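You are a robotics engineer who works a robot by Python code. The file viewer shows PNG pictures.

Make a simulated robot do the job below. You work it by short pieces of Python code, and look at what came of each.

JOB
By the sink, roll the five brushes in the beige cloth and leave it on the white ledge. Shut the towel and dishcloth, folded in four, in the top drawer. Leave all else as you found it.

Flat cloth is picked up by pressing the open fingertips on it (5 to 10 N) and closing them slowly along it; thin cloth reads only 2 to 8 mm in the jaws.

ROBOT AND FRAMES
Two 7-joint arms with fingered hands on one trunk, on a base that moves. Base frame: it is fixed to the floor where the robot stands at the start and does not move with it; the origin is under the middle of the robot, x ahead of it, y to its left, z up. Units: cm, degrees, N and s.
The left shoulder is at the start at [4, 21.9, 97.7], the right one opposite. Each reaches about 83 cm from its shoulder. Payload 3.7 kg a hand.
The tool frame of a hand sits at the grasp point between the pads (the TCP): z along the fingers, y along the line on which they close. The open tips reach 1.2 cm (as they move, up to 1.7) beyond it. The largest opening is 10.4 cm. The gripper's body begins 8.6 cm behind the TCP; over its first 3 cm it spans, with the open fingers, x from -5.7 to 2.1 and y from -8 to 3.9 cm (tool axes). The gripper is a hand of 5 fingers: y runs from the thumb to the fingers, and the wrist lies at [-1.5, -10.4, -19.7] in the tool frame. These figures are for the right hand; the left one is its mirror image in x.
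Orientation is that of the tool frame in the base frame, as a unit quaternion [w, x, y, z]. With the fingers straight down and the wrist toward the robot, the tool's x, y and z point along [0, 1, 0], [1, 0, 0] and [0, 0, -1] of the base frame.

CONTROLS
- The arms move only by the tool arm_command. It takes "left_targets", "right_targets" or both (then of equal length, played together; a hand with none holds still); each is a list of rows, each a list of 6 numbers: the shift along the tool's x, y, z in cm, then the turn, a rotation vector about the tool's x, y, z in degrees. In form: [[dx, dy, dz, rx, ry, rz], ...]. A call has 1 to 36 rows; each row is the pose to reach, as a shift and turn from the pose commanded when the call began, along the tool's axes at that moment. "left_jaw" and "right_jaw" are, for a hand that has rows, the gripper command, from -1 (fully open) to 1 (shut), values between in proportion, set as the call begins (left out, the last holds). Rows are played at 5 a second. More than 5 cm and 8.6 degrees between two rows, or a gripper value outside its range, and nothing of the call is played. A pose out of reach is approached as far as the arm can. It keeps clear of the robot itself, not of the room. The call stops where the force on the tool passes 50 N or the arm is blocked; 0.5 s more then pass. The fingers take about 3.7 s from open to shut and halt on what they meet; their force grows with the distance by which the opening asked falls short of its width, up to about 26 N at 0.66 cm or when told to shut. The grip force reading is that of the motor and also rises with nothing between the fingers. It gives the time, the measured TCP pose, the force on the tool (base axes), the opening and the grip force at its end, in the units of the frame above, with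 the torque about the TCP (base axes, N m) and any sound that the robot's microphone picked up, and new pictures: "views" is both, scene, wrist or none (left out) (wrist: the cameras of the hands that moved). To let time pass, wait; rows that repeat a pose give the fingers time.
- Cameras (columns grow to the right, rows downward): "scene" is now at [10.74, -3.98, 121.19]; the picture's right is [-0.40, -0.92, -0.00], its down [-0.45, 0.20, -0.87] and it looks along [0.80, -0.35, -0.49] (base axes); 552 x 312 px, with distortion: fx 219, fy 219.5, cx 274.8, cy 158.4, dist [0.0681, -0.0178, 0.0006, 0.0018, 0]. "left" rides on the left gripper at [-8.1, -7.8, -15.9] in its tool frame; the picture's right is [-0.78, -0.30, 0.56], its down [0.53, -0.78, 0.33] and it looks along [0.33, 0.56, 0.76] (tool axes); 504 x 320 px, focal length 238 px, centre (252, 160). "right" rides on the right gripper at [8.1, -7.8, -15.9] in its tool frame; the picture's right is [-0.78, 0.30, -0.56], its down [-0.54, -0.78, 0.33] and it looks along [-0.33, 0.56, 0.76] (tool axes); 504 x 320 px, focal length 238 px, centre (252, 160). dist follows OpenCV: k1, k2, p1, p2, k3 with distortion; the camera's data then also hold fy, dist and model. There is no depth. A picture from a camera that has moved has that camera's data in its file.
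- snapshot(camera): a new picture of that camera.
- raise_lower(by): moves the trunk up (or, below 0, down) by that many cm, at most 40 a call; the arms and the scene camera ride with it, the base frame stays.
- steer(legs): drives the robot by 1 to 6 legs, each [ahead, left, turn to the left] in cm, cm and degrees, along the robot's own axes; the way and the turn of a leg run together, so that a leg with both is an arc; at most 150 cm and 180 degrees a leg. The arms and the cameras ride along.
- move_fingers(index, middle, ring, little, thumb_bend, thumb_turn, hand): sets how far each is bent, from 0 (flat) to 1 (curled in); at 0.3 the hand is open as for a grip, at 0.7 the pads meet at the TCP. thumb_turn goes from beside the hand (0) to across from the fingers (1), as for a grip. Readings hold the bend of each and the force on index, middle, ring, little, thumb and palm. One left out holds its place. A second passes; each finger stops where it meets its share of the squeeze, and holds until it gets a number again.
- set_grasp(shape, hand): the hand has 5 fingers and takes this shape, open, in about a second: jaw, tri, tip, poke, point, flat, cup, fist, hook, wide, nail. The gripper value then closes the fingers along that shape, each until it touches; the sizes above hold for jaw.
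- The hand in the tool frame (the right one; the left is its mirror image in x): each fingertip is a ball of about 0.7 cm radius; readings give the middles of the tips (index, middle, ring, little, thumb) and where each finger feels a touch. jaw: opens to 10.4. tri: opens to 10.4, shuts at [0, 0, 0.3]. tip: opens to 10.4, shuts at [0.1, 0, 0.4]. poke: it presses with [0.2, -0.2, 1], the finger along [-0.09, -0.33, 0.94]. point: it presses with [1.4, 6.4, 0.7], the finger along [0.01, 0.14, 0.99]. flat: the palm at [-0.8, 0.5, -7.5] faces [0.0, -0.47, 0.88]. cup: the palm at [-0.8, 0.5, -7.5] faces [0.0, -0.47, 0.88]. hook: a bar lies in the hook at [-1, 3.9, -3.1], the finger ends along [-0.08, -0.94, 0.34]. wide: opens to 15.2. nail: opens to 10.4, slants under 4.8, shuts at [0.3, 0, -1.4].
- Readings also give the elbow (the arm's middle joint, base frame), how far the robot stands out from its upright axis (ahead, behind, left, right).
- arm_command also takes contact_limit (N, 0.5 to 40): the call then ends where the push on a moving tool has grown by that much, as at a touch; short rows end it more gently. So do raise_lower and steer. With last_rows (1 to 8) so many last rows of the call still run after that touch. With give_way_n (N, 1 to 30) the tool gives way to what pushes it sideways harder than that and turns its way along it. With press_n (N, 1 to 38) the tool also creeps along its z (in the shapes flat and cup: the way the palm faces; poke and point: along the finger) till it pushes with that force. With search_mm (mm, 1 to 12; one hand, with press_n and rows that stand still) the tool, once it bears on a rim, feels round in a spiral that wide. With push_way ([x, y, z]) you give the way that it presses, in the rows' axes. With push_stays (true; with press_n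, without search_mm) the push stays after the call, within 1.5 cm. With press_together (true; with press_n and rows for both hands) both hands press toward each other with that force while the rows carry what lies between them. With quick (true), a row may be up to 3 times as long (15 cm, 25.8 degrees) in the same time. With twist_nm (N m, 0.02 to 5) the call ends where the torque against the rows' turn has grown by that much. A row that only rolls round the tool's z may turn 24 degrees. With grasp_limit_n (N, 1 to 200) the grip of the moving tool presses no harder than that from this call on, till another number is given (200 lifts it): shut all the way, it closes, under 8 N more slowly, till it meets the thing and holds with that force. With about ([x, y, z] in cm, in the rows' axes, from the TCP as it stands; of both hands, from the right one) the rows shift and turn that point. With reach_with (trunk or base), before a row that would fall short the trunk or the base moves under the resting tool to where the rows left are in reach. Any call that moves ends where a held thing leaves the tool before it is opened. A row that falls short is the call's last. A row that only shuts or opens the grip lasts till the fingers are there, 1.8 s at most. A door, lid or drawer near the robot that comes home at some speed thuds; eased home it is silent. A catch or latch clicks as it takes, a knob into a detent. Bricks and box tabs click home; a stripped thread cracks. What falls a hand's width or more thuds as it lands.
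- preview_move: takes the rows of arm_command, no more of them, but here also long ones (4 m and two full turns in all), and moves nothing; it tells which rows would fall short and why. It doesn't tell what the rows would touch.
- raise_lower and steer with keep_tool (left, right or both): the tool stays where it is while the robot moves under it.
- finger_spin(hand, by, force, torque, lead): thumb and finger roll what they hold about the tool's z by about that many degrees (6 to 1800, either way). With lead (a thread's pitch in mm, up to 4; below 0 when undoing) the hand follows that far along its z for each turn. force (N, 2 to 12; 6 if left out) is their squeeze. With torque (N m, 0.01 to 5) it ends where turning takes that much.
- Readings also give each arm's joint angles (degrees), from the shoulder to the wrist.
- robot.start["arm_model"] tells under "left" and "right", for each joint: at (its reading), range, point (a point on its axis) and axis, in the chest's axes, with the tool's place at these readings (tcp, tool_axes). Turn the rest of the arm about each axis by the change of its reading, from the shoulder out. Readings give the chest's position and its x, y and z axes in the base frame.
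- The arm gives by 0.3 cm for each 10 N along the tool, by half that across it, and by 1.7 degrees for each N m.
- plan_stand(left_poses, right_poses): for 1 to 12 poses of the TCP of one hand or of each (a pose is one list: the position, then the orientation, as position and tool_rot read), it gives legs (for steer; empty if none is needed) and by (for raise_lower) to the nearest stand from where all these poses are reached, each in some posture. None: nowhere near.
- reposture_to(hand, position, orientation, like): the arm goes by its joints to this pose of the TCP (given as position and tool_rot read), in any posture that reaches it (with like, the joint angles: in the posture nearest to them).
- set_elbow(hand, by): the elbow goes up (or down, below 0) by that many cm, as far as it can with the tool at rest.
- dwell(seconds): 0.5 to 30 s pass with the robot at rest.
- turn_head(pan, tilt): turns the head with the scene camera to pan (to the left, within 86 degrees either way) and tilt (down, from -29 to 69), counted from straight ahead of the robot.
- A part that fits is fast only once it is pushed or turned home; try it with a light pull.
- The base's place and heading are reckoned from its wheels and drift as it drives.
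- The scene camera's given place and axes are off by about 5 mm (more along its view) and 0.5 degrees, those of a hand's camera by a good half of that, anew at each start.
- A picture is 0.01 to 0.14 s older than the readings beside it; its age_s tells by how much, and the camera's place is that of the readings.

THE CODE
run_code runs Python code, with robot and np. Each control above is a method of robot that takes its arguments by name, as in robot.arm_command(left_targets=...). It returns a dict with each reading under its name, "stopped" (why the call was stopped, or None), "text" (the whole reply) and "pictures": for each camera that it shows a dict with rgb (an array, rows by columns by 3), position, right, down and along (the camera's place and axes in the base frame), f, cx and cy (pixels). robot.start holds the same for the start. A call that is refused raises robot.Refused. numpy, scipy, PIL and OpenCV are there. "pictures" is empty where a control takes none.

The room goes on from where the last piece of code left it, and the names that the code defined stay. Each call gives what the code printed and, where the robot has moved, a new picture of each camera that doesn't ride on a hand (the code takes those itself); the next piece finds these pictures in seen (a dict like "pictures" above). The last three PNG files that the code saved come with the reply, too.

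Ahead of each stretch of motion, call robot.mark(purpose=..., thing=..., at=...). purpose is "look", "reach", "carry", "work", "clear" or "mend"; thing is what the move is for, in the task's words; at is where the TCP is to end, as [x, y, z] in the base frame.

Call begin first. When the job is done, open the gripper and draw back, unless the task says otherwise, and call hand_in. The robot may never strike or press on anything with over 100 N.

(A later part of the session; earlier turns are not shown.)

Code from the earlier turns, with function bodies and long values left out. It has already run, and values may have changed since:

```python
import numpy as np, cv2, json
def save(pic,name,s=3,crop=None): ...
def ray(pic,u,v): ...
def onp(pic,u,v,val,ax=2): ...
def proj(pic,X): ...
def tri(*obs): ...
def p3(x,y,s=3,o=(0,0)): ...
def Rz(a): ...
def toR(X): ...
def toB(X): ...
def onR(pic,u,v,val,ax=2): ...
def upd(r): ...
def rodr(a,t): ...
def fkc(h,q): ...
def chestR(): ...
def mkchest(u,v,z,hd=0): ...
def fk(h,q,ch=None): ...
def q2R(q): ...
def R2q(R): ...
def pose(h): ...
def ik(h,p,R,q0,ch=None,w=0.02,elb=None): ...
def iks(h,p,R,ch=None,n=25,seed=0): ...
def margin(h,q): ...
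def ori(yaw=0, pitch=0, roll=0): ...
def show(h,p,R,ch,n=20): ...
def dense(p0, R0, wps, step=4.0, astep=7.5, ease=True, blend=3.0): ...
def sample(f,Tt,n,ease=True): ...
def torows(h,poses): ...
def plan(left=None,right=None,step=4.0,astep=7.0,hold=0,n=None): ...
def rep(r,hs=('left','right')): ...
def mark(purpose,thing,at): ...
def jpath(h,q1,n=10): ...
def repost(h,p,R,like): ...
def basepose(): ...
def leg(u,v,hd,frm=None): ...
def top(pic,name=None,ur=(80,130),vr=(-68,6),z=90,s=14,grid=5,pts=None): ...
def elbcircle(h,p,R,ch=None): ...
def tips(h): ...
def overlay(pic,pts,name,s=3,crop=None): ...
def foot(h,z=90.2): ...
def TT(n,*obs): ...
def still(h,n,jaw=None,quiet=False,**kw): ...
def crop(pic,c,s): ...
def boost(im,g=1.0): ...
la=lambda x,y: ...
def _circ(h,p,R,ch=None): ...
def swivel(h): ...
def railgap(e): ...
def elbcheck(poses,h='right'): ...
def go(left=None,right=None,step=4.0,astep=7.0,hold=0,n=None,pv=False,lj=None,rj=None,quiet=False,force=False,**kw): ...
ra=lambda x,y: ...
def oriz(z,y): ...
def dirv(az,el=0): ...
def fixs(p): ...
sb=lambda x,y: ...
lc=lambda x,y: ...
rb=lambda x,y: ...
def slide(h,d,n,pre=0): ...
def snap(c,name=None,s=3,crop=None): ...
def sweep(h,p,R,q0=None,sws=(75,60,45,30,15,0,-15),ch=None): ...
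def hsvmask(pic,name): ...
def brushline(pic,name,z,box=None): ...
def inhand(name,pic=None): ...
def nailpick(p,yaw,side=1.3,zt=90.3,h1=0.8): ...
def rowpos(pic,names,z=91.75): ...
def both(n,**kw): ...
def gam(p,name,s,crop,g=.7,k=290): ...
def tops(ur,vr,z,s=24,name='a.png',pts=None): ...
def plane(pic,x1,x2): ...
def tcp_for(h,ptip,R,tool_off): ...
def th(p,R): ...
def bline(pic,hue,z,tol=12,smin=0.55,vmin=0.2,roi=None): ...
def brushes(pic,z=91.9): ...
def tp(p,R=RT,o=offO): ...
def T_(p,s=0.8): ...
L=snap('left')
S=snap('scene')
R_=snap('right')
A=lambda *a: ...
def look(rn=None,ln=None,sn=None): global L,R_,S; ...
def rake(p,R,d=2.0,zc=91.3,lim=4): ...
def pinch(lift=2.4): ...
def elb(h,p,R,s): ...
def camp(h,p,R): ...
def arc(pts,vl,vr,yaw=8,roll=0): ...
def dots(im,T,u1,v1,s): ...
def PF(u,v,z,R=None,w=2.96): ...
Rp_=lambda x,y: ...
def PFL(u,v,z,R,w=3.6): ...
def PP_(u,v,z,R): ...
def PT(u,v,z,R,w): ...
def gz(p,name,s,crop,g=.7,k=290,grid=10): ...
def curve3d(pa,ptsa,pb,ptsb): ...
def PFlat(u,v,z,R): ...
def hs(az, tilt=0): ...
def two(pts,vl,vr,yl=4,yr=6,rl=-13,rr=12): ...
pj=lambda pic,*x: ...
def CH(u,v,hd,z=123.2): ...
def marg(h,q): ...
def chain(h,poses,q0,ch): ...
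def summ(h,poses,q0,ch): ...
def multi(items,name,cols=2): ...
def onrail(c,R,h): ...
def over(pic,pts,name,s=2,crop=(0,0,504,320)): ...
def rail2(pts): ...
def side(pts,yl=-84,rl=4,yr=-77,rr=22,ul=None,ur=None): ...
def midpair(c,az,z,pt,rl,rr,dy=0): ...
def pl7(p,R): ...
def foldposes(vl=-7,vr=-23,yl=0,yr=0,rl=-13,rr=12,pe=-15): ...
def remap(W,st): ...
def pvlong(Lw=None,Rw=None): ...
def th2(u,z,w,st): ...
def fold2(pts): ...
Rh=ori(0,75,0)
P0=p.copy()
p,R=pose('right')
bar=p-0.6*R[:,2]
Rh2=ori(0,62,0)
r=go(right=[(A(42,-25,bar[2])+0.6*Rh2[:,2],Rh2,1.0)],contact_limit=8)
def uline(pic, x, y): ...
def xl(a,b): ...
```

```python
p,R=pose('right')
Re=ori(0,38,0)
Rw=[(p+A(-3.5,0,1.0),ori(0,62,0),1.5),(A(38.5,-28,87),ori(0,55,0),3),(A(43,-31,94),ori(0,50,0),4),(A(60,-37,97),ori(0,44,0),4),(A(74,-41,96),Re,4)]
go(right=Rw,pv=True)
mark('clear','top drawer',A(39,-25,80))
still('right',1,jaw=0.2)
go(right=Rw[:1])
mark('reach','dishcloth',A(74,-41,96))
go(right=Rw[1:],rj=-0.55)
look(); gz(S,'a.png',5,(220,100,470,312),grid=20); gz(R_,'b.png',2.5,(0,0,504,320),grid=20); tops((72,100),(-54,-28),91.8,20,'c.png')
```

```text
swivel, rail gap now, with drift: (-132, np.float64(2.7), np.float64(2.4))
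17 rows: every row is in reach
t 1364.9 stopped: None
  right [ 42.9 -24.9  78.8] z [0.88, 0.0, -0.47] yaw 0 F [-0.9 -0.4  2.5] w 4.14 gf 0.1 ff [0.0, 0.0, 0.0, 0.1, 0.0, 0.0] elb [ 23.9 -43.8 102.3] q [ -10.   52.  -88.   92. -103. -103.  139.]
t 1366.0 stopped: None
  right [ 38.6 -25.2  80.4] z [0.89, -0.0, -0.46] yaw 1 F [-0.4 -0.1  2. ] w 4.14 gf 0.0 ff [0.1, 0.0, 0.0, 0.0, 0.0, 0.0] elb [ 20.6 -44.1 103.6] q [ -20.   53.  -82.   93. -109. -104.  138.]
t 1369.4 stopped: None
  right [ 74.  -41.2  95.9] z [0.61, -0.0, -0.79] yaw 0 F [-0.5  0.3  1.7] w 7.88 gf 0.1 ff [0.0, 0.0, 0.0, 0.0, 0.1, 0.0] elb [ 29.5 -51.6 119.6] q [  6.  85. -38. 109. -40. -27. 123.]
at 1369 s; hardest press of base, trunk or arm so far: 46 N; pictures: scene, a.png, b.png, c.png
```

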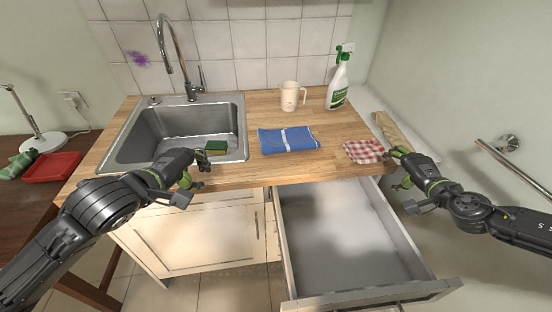

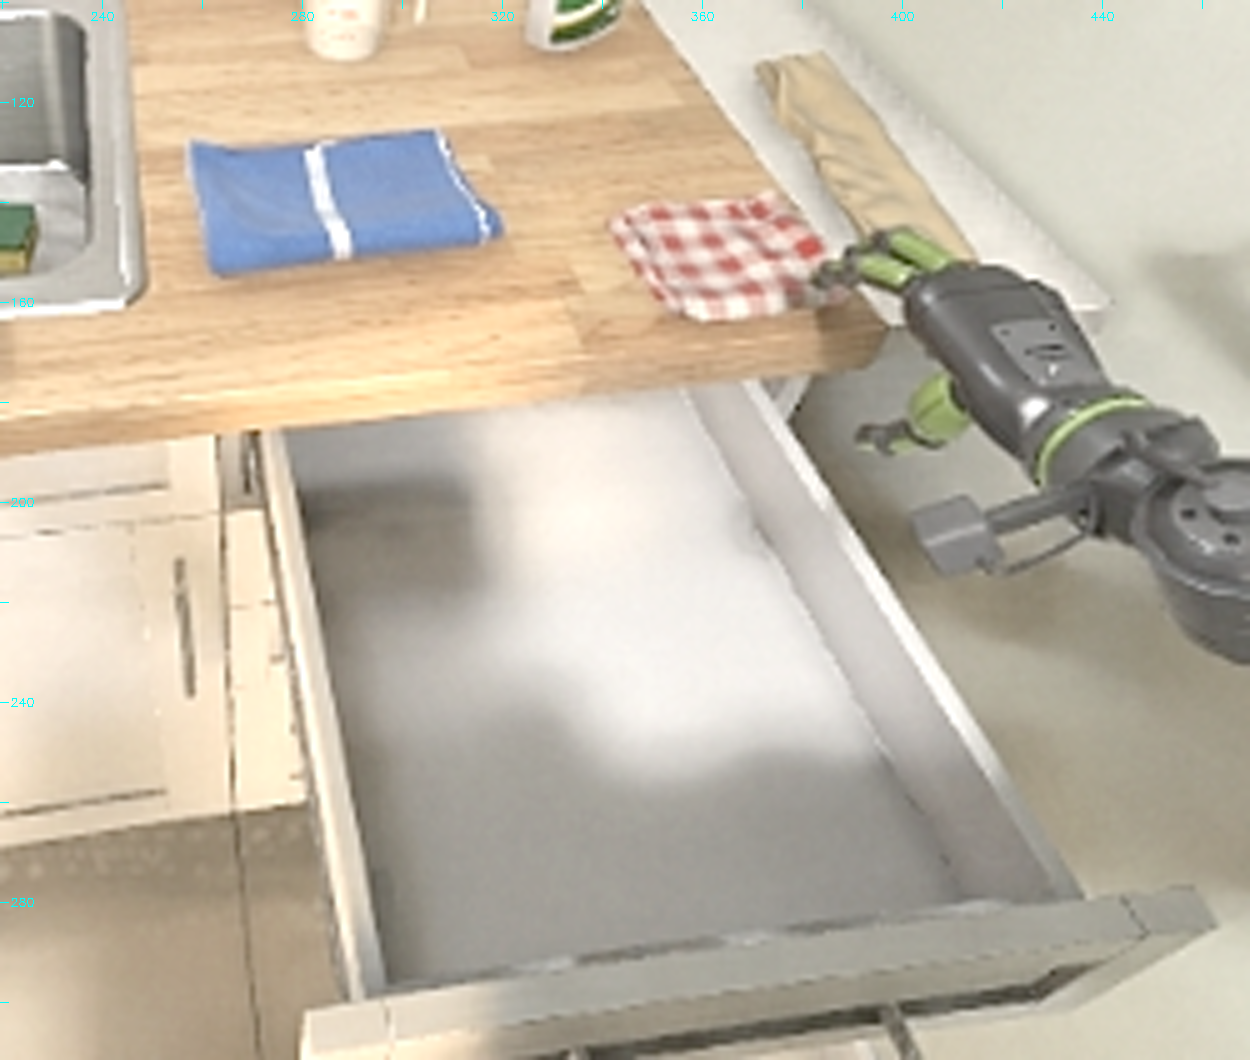

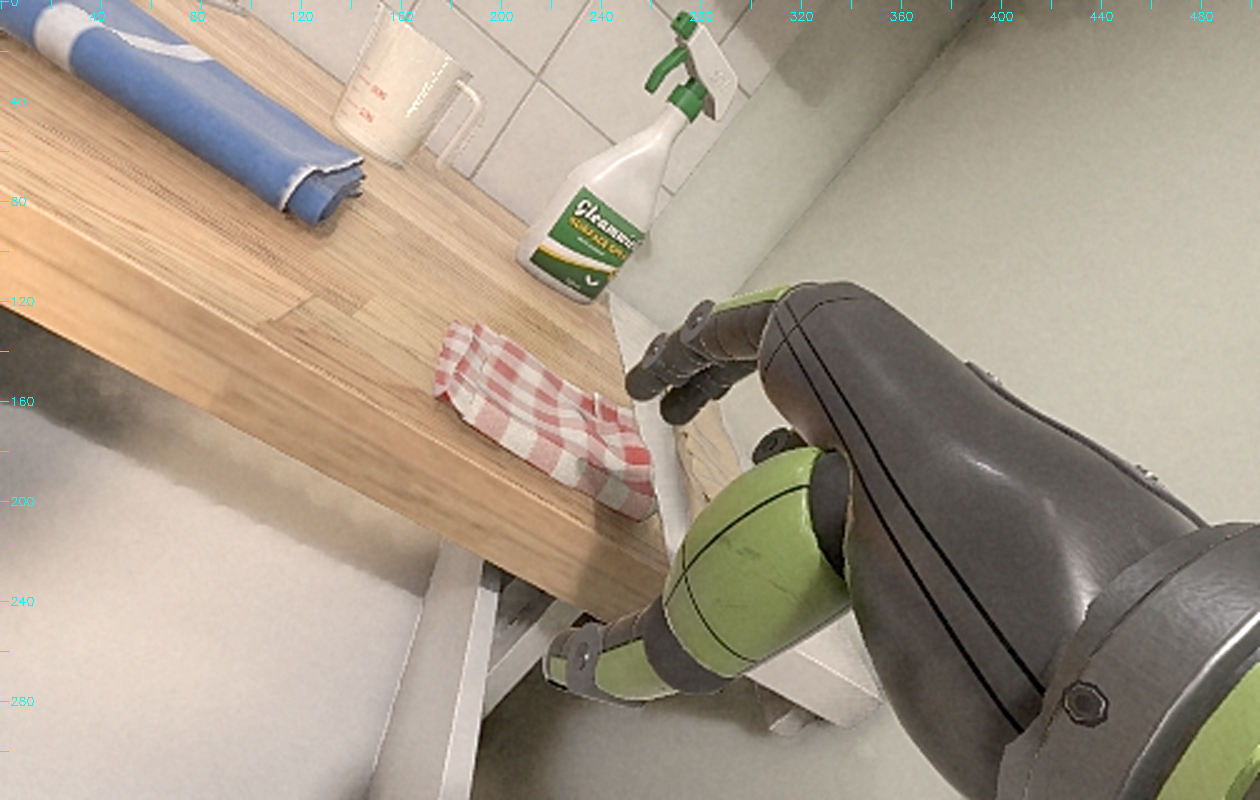

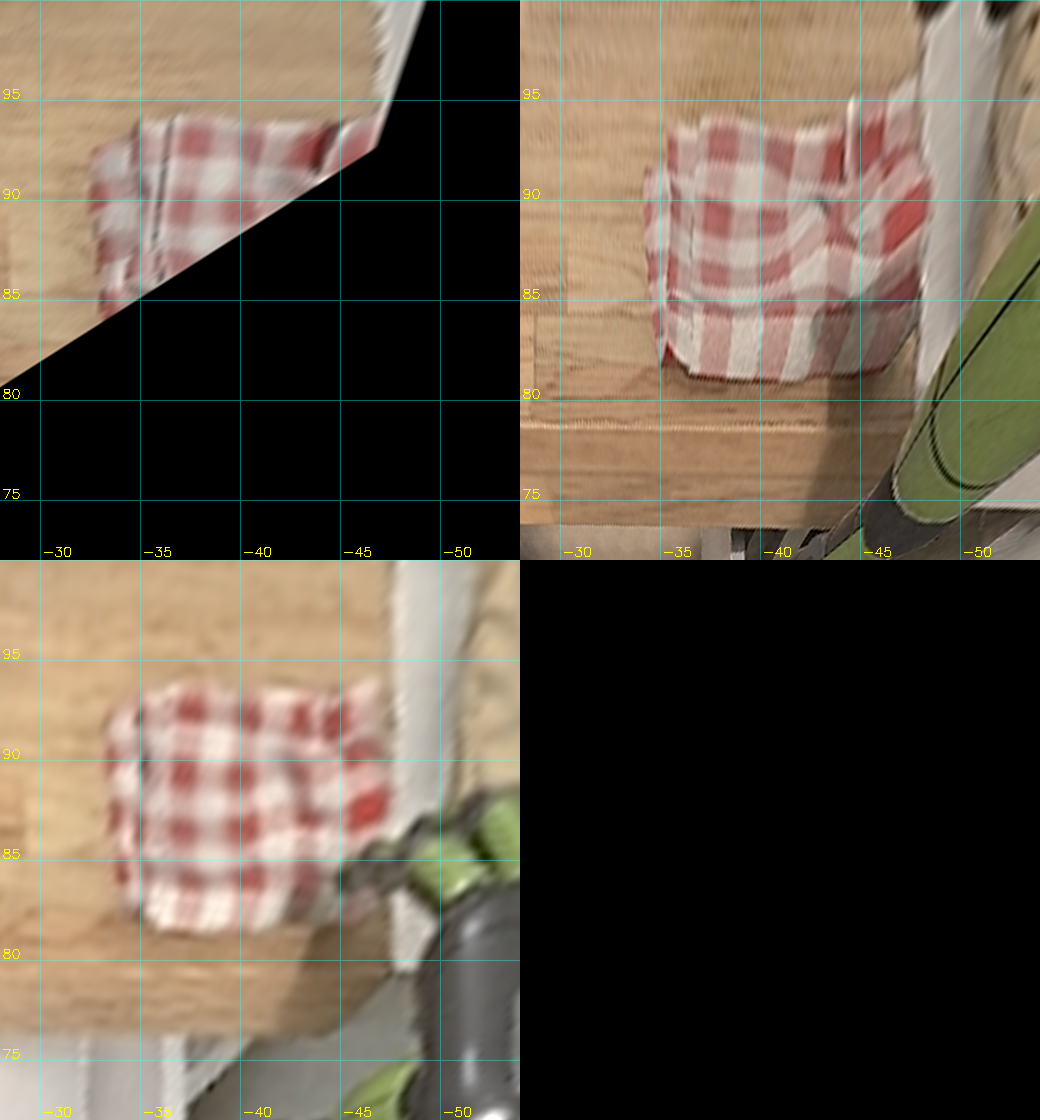

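```python
print('edge',onR(R_,150,158.5,91),onR(R_,240,209,91),'low',onR(R_,150,200,80.1,0))
TT('drawer floor/right wall under counter',(R_,168.5,238.5),(S,357.5,180))
print('right wall',xl(uline(R_,160,272),uline(S,386,232)),xl(uline(R_,184,272),uline(S,402,232)))
w=7.88; V=-40.8
go(right=[(PF(82,V,95.0,Re,w),Re,2.5),(PF(85.8,V,94.2,Re,w),Re,1.5),(PF(85.9,V,91.8,Re,w),Re,0.6)],contact_limit=3)
print(np.round(tips('right'),1)[[0,1,4]])
```

```text
edge [ 80.7 -33.1  91. ] [ 81.  -44.5  91. ] low [ 80.1 -35.4  87.1]
drawer floor/right wall under counter [ 86.5 -41.4  77.4] [0.39, 0.39]
right wall [-43.1  73.6] [-43.7  80.4]
t 1374.6 stopped: None
  right [ 82.  -40.6  89.2] z [0.62, 0.0, -0.79] yaw 0 F [-0.6  0.4  2.4] w 7.88 gf 0.1 ff [0.0, 0.0, 0.0, 0.0, 0.0, 0.1] elb [ 34.4 -47.5 108.4] q [ 19.  62. -40.  86. -38. -15. 105.]
[[ 85.9 -39.6  91.7]
 [ 86.  -41.4  91.8]
 [ 78.4 -40.5  86. ]]
at 1375 s; hardest press of base, trunk or arm so far: 46 N; pictures: scene
```

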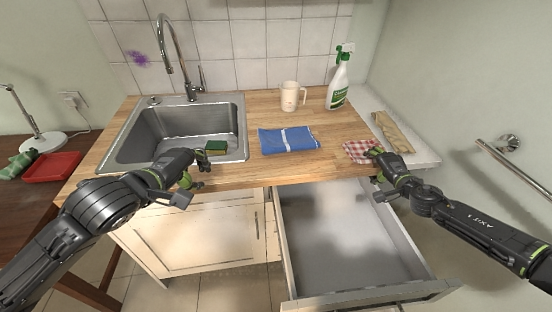

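```python
p,R=pose('right')
go(right=[(p+A(0,0,-0.7),Re,0.25)],contact_limit=2.5)
print(np.round(tips('right'),1)[[0,1,4]])
look(); gz(R_,'b.png',4,(100,90,370,300),grid=20); gz(S,'a.png',12,(330,125,410,195))
```

```text
t 1375.9 stopped: stopped in row 4 (right hand): the force on the tool changed by as much as was asked; the commanded pose now lies on the row's line, as far along as the tool got
  right [ 82.1 -40.6  89.1] z [0.62, -0.0, -0.78] yaw 0 F [0.1 0.2 3.4] w 7.98 gf 0.1 ff [0.0, 0.0, 0.0, 0.0, 0.1, 0.1] elb [ 34.2 -47.3 108.1] q [ 18.  61. -39.  86. -38. -15. 105.]
[[ 86.1 -39.6  91.8]
 [ 86.  -41.5  91.9]
 [ 78.4 -40.6  85.9]]
at 1376 s; hardest press of base, trunk or arm so far: 46 N; pictures: scene, b.png, a.png
```

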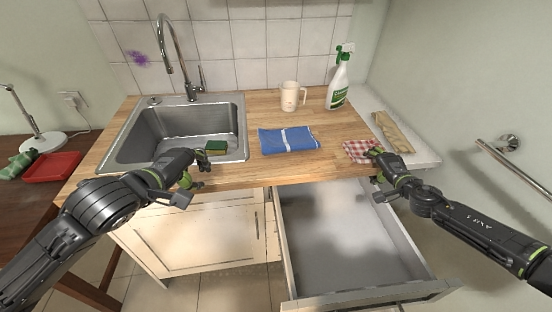

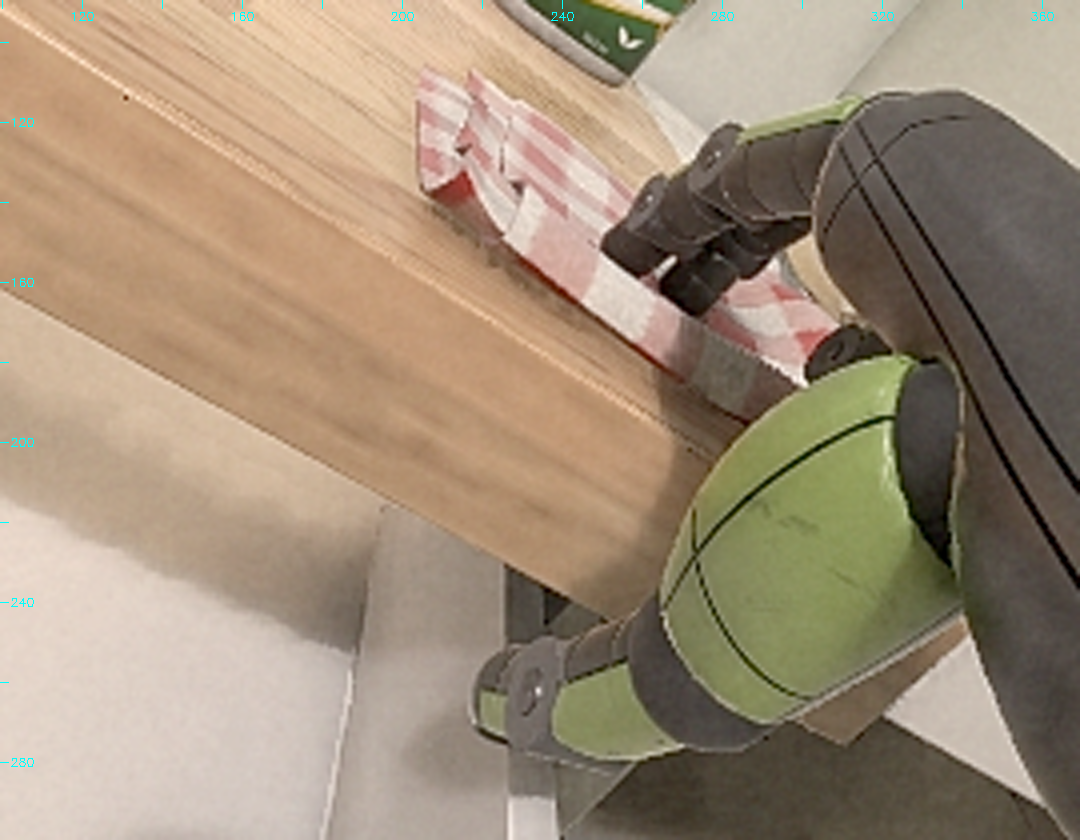

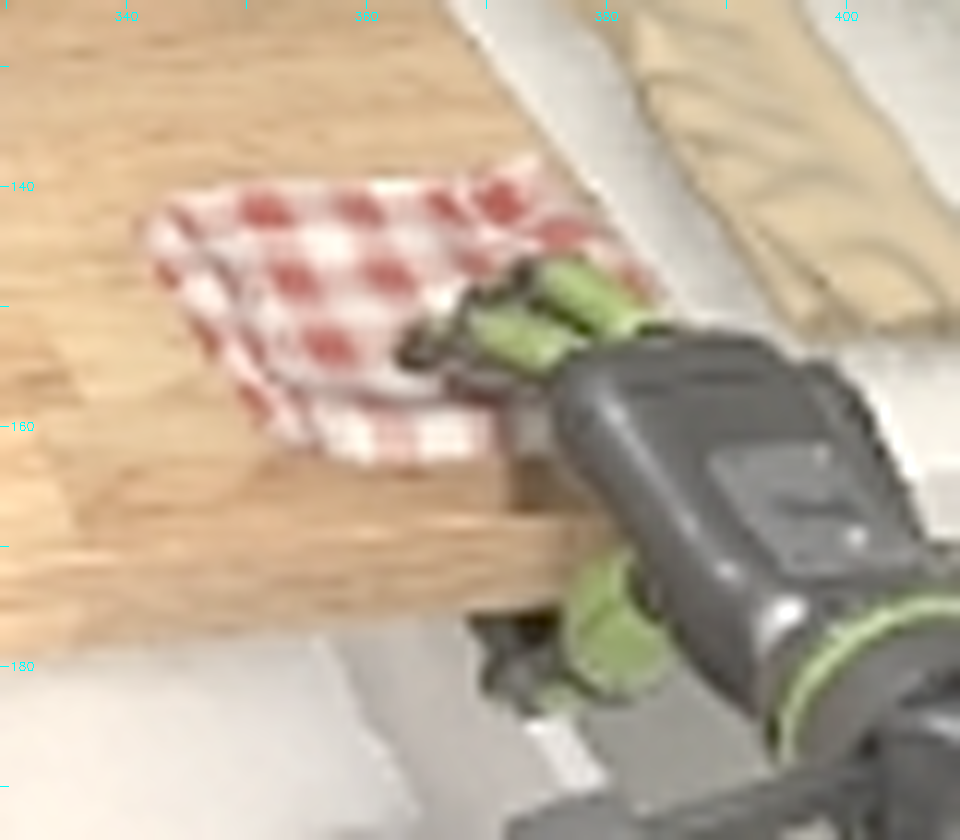

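```python
p,R=pose('right')
mark('work','dishcloth',p+A(-4.5,0,0))
go(right=[(p+A(-4.5,0,-0.12),Re,0.8)])
print(np.round(tips('right'),1)[[0,1,4]])
look(); gz(R_,'b.png',4,(100,90,370,300),grid=20); top(S,'a.png',(70,98),(-54,-28),91.8,30,5)
```

```text
t 1377.8 stopped: None
  right [ 77.5 -40.6  89.1] z [0.62, -0.0, -0.79] yaw 0 F [0.3 0.2 5. ] w 7.82 gf 0.1 ff [0.0, 0.1, 0.0, 0.0, 0.0, 0.1] elb [ 30.6 -48.5 109.4] q [  5.  66. -30.  95. -44. -17. 110.]
[[ 81.5 -39.7  91.7]
 [ 81.5 -41.4  91.7]
 [ 74.  -40.6  85.9]]
at 1378 s; hardest press of base, trunk or arm so far: 46 N; pictures: scene, b.png, a.png
```

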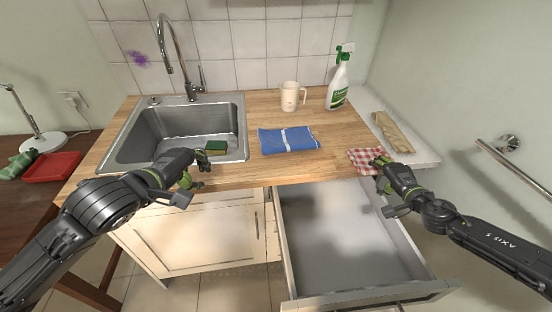

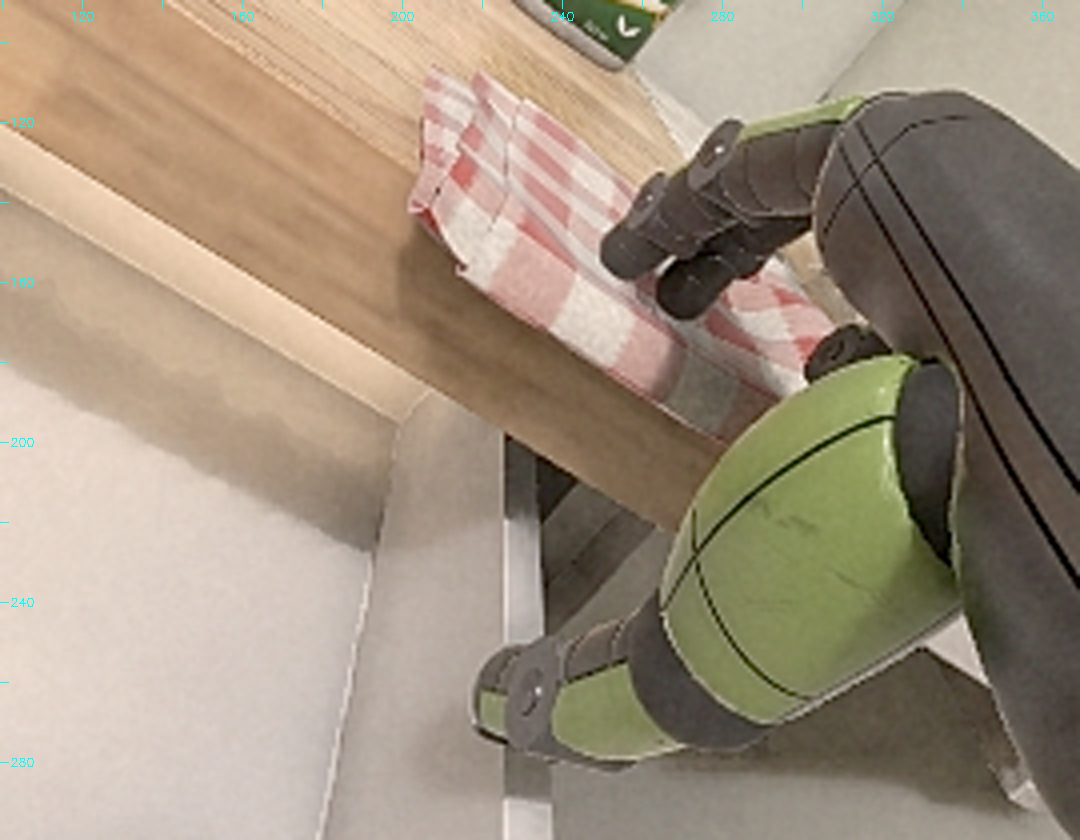

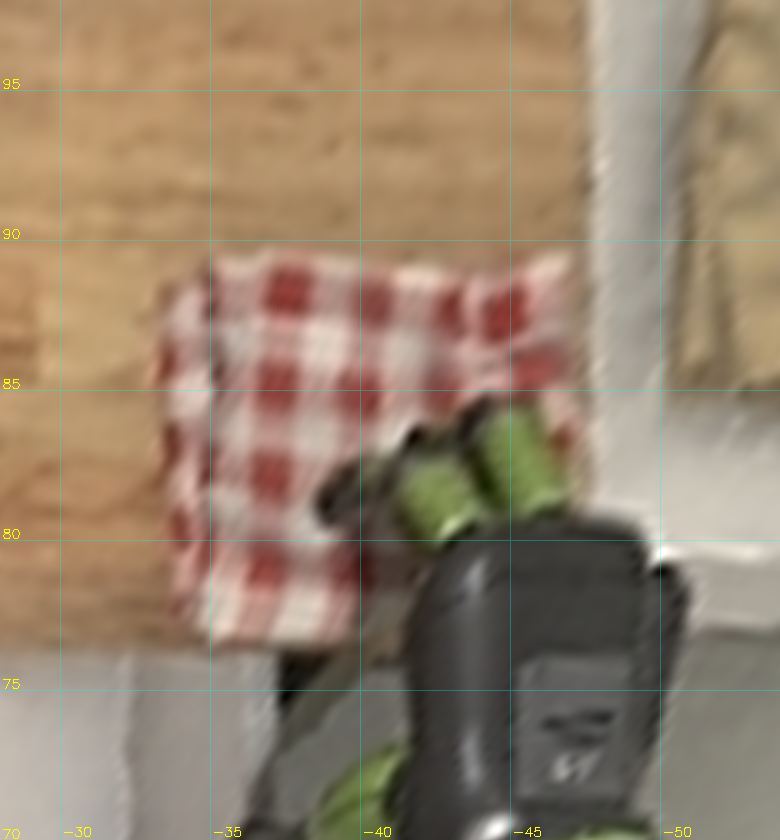

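```python
p,R=pose('right'); Rp=ori(0,54,0); w=4.2
print('back wall',[np.round(onR(R_,193,227,z),1) for z in (74,75.3)])
mark('reach','dishcloth',PT(78.8,V,90.2,Rp,w))
go(right=[(p+A(0,0,1.8),Re,1.0),(PT(77.6,V,88.4,ori(0,48,0),w),ori(0,48,0),0.7),(PT(78.8,V,89.2,Rp,w),Rp,0.6),(PT(78.8,V,90.2,Rp,w),Rp,0.5)],rj=0.17,astep=3.5,contact_limit=4)
print(np.round(tips('right'),1)[[0,1,4]])
look(); gz(R_,'b.png',4,(100,90,370,300),grid=20); gz(L,'a.png',6,(370,0,504,110),grid=20)
```

```text
back wall [array([ 91.4, -43.2,  74. ]), array([ 89.7, -42.6,  75.3])]
t 1381.2 stopped: None
  right [ 80.2 -40.8  92.5] z [0.8, -0.0, -0.6] yaw 0 F [-0.6  0.3  1.6] w 4.32 gf 0.0 ff [0.0, 0.0, 0.0, 0.0, 0.0, 0.1] elb [ 29.2 -43.2 101.4] q [  -1.   47.   -8.   89. -102.  -10.  149.]
[[ 82.2 -40.   94.7]
 [ 82.3 -41.6  94.6]
 [ 78.7 -40.8  90. ]]
at 1381 s; hardest press of base, trunk or arm so far: 46 N; pictures: scene, b.png, a.png
```

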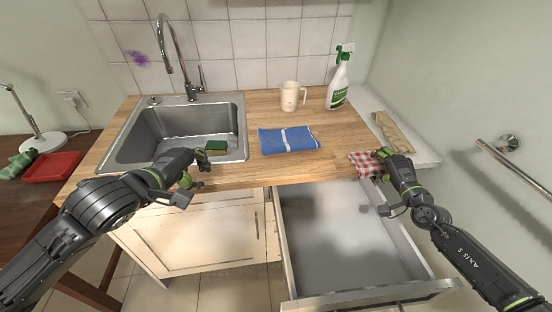

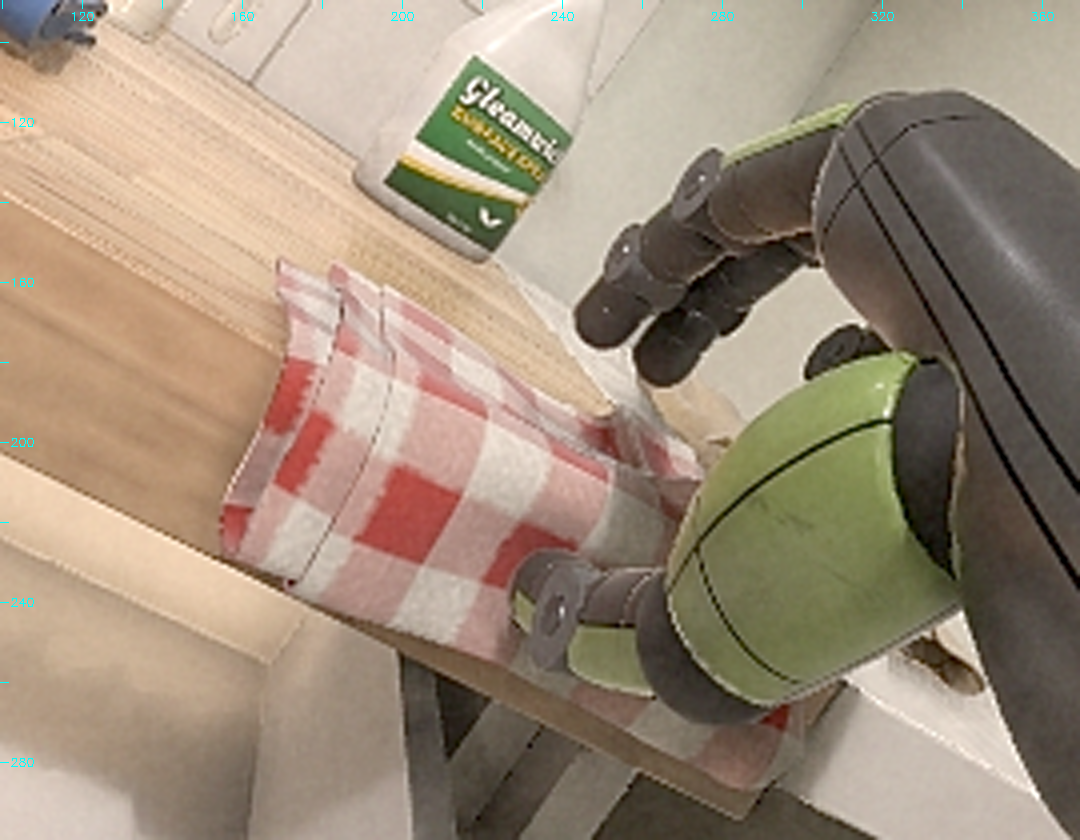

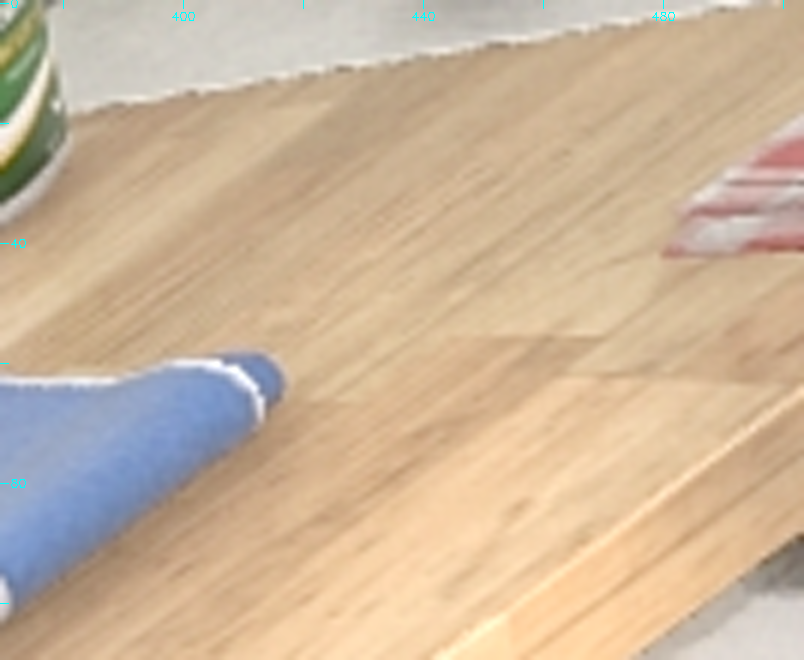

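```python
gz(S,'a.png',14,(335,135,405,195)); top(S,'b.png',(70,98),(-54,-28),91.5,30,5); gz(R_,'c.png',6,(140,140,320,300))
```

```text
at 1381 s; hardest press of base, trunk or arm so far: 46 N; pictures: a.png, b.png, c.png
```

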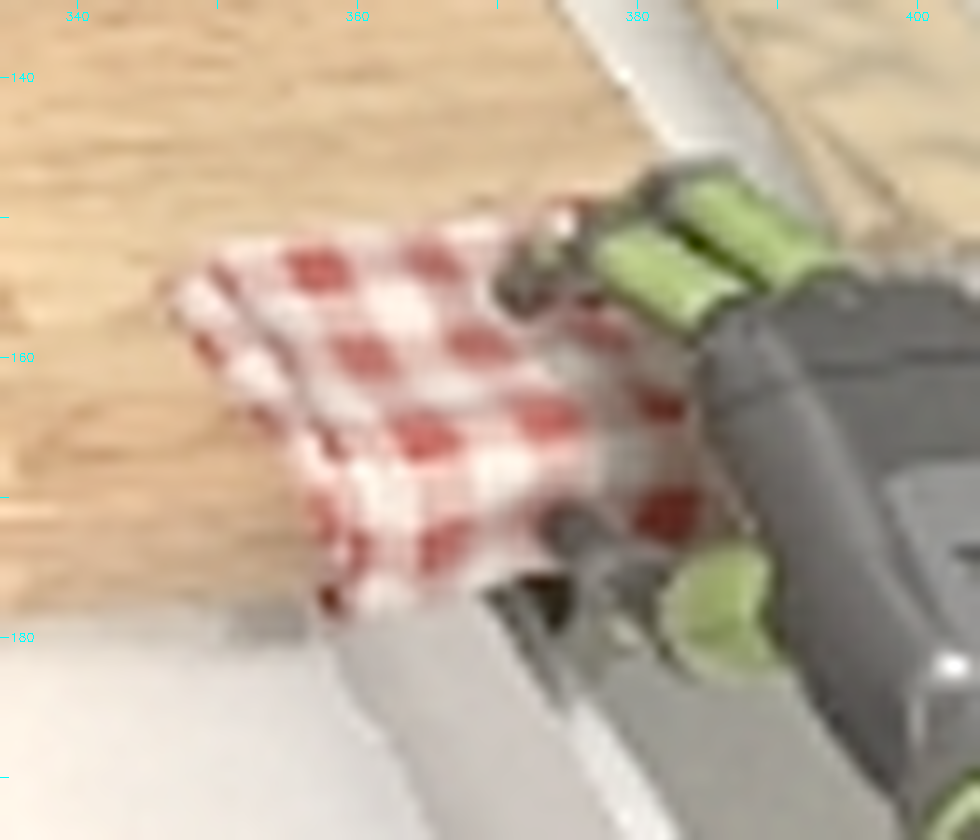

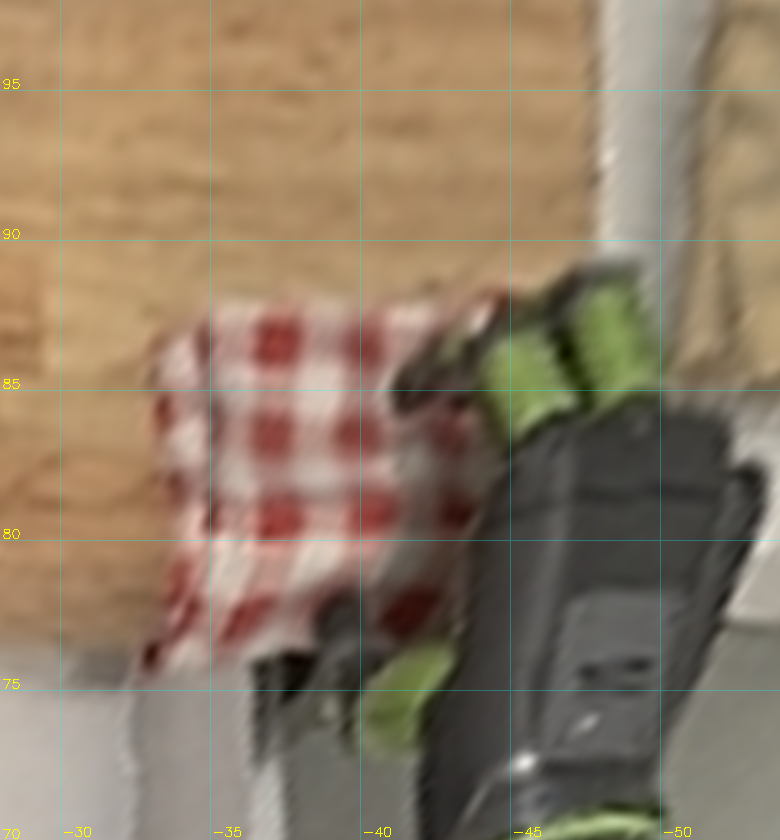

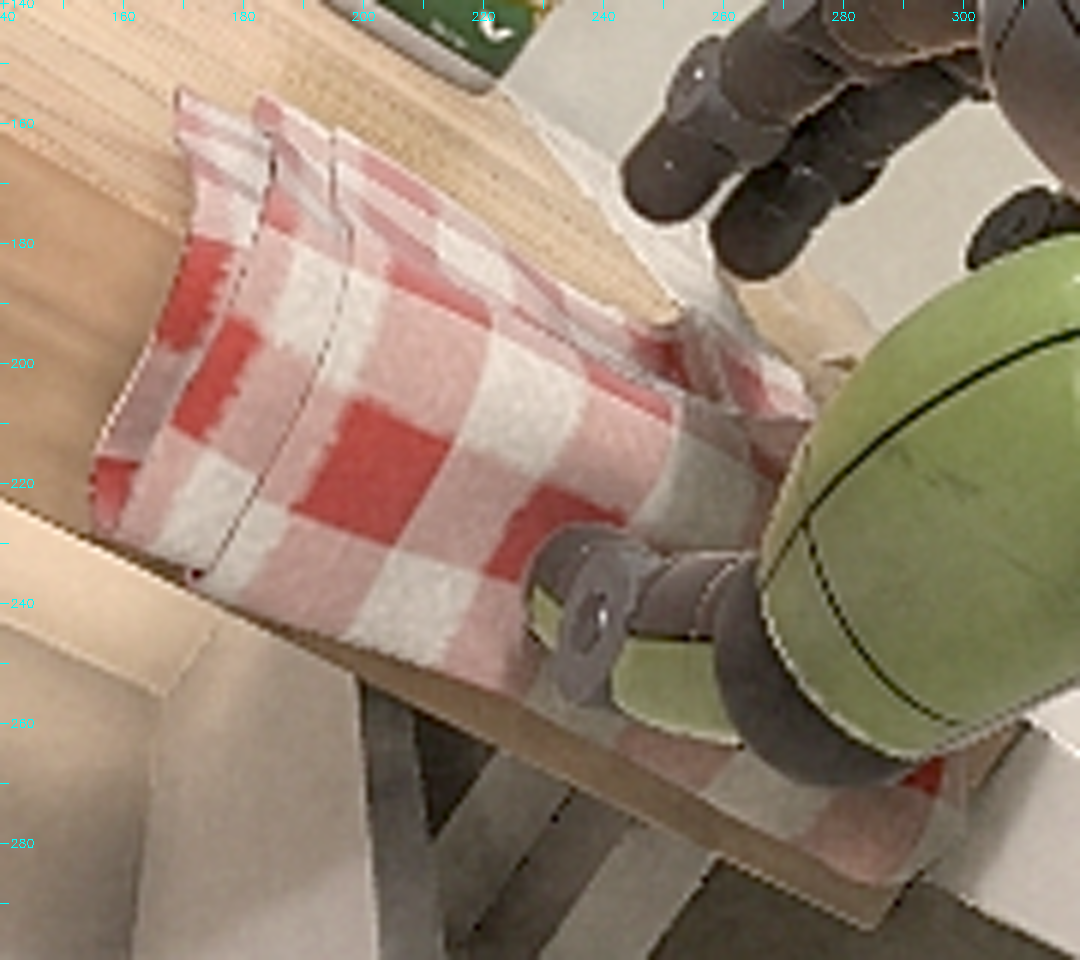

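```python
p,R=pose('right'); w=7.88
mark('mend','dishcloth',PF(85.9,V,91.8,Re,w))
go(right=[(p+A(-1.6,0,0),ori(0,52,0),0.8),(PF(83.3,V,93.2,Re,w),Re,0.8),(PF(83.3,V,91.6,Re,w),Re,0.4)],rj=-0.55,astep=3.5,contact_limit=3)
print(np.round(tips('right'),1)[[0,1,4]])
look(); gz(R_,'b.png',4,(100,90,370,300),grid=20); top(S,'a.png',(70,98),(-54,-28),91.5,30,5)
```

```text
t 1385.2 stopped: stopped in row 11 (right hand): the force on the tool changed by as much as was asked; the commanded pose now lies on the row's line, as far along as the tool got
  right [ 79.5 -40.5  89.2] z [0.62, -0.0, -0.78] yaw 0 F [-0.2  0.5  4.5] w 7.92 gf 0.1 ff [0.0, 0.0, 0.0, 0.0, 0.0, 0.1] elb [ 30.8 -34.   94.8] q [   2.   25.   16.   91. -126.   28.  149.]
[[ 83.4 -39.7  91.8]
 [ 83.4 -41.4  91.8]
 [ 76.  -40.5  85.9]]
at 1385 s; hardest press of base, trunk or arm so far: 46 N; pictures: scene, b.png, a.png
```

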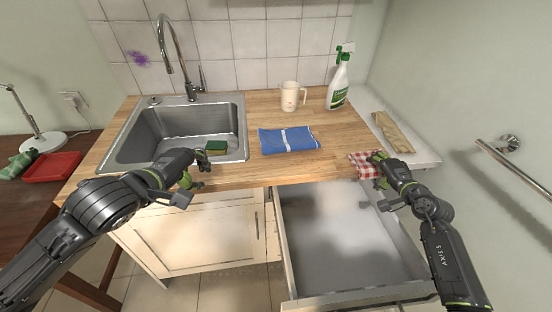

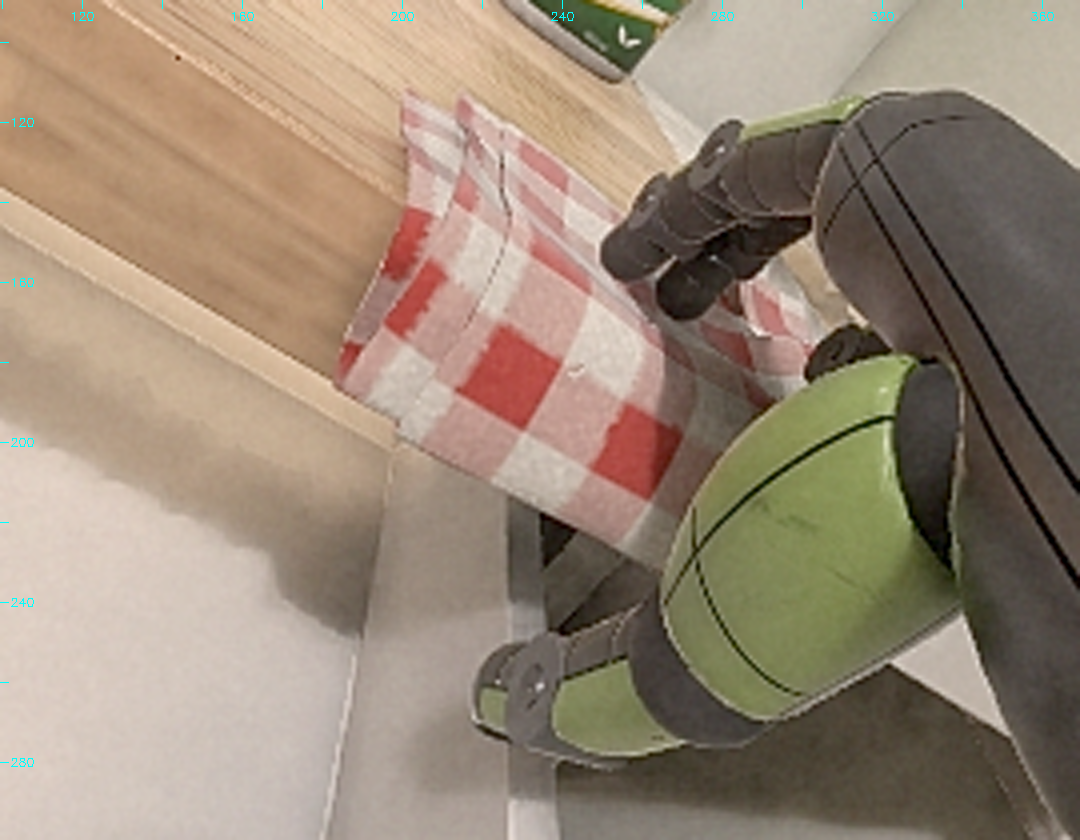

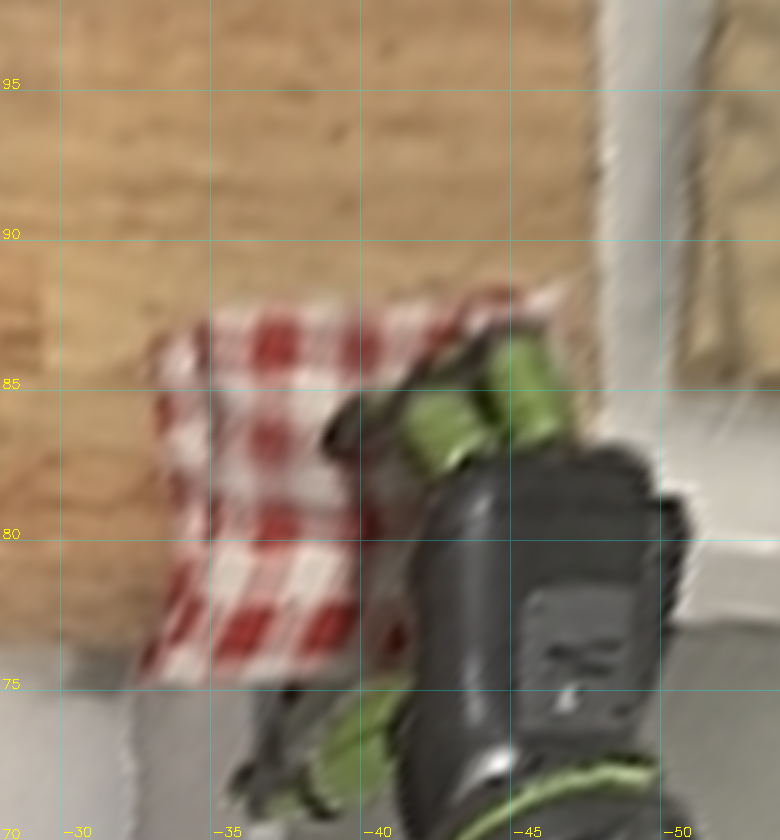

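```python
p,R=pose('right')
go(right=[(p+A(2.6,0,-0.08),Re,0.6)])
print(np.round(tips('right'),1)[[0,1,4]])
look(); gz(R_,'b.png',4,(100,90,370,300),grid=20); top(S,'a.png',(70,98),(-54,-28),91.5,30,5)
```

```text
t 1386.7 stopped: None
  right [ 82.  -40.5  89.2] z [0.62, 0.01, -0.79] yaw 0 F [-1.8  0.2  5.9] w 8.04 gf 0.0 ff [0.0, 0.1, 0.0, 0.0, 0.0, 0.1] elb [ 33.6 -33.8  95.1] q [   8.   25.   14.   86. -127.   29.  148.]
[[ 85.9 -39.6  91.8]
 [ 86.  -41.4  91.8]
 [ 78.4 -40.5  86. ]]
at 1387 s; hardest press of base, trunk or arm so far: 46 N; pictures: scene, b.png, a.png
```

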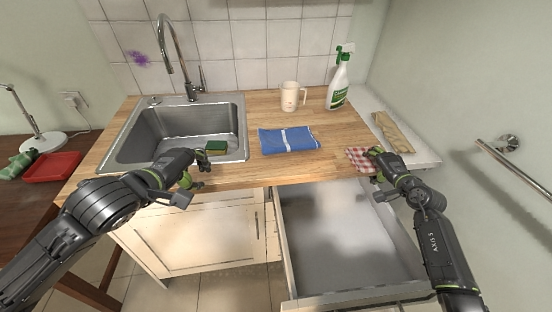

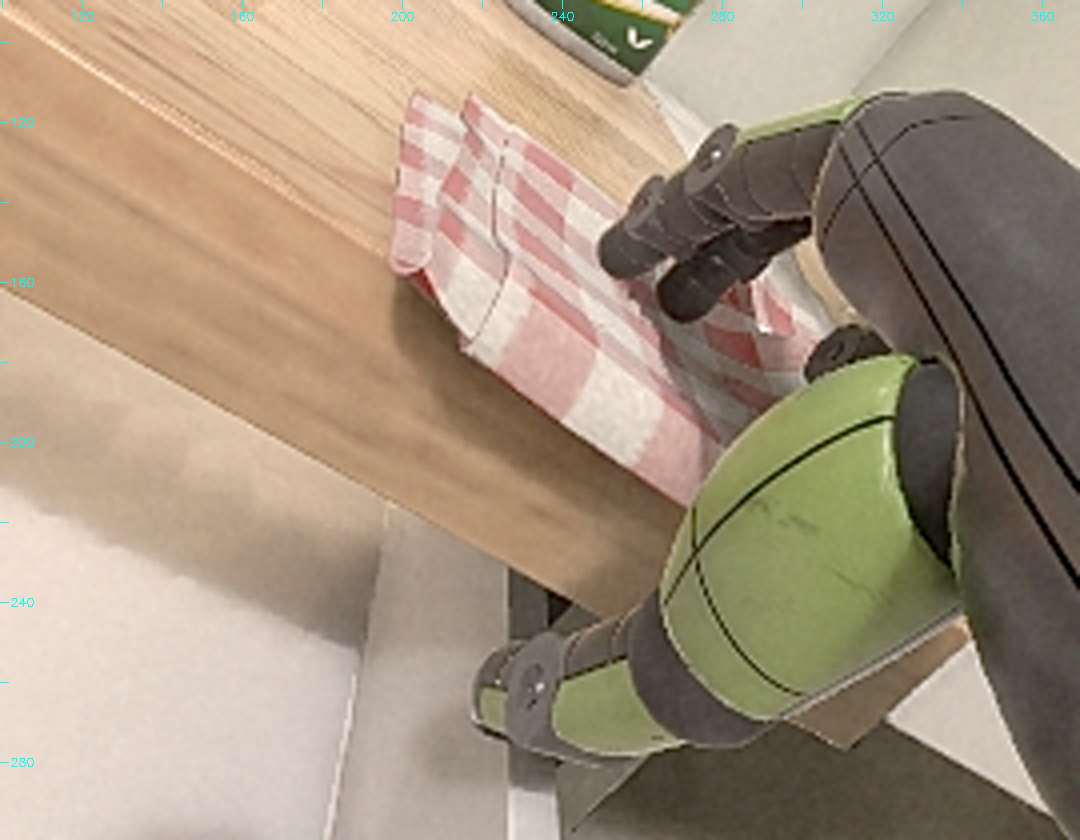

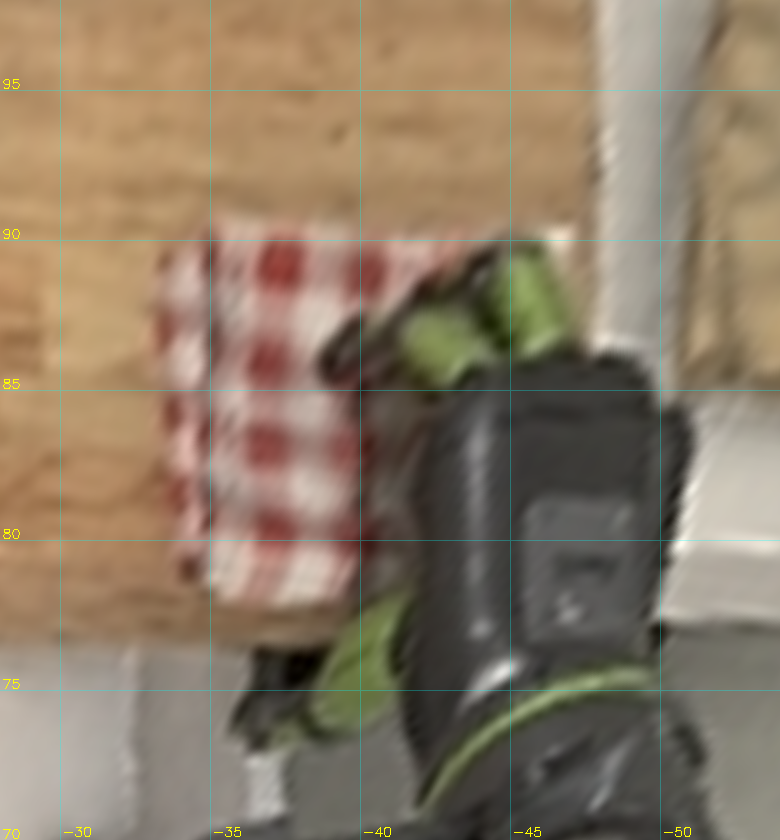

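```python
p,R=pose('right'); V=-40.6
mark('reach','dishcloth',PT(79.15,V,90.2,Rp,4.2))
go(right=[(p+A(0.2,0,2.6),Re,0.9)])
w=4.2; Rp=ori(0,50,0)
go(right=[(PT(79.0,V,89.0,Rp,w),Rp,0.25)],rj=0.17,astep=2,contact_limit=4)
print(np.round(tips('right'),1)[[0,1,4]])
look(); gz(R_,'b.png',4,(100,90,370,300),grid=20); top(S,'a.png',(70,98),(-54,-28),91.5,30,5)
```

```text
t 1387.9 stopped: None
  right [ 82.3 -40.5  91.6] z [0.61, -0.0, -0.79] yaw 0 F [-0.4  0.   1.2] w 7.92 gf 0.1 ff [0.1, 0.0, 0.0, 0.1, 0.1, 0.0] elb [ 34.3 -33.3  95.1] q [  10.   24.   16.   90. -132.   34.  152.]
t 1390.5 stopped: None
  right [ 80.7 -40.6  91.5] z [0.76, -0.0, -0.65] yaw 0 F [-0.6  0.2  1.7] w 4.36 gf 0.1 ff [0.0, 0.0, 0.0, 0.0, 0.0, 0.0] elb [ 30.1 -35.8  95.6] q [   1.   29.   11.   89. -100.   13.  128.]
[[ 82.9 -39.8  93.4]
 [ 82.9 -41.5  93.5]
 [ 79.  -40.5  88.9]]
at 1391 s; hardest press of base, trunk or arm so far: 46 N; pictures: scene, b.png, a.png
```

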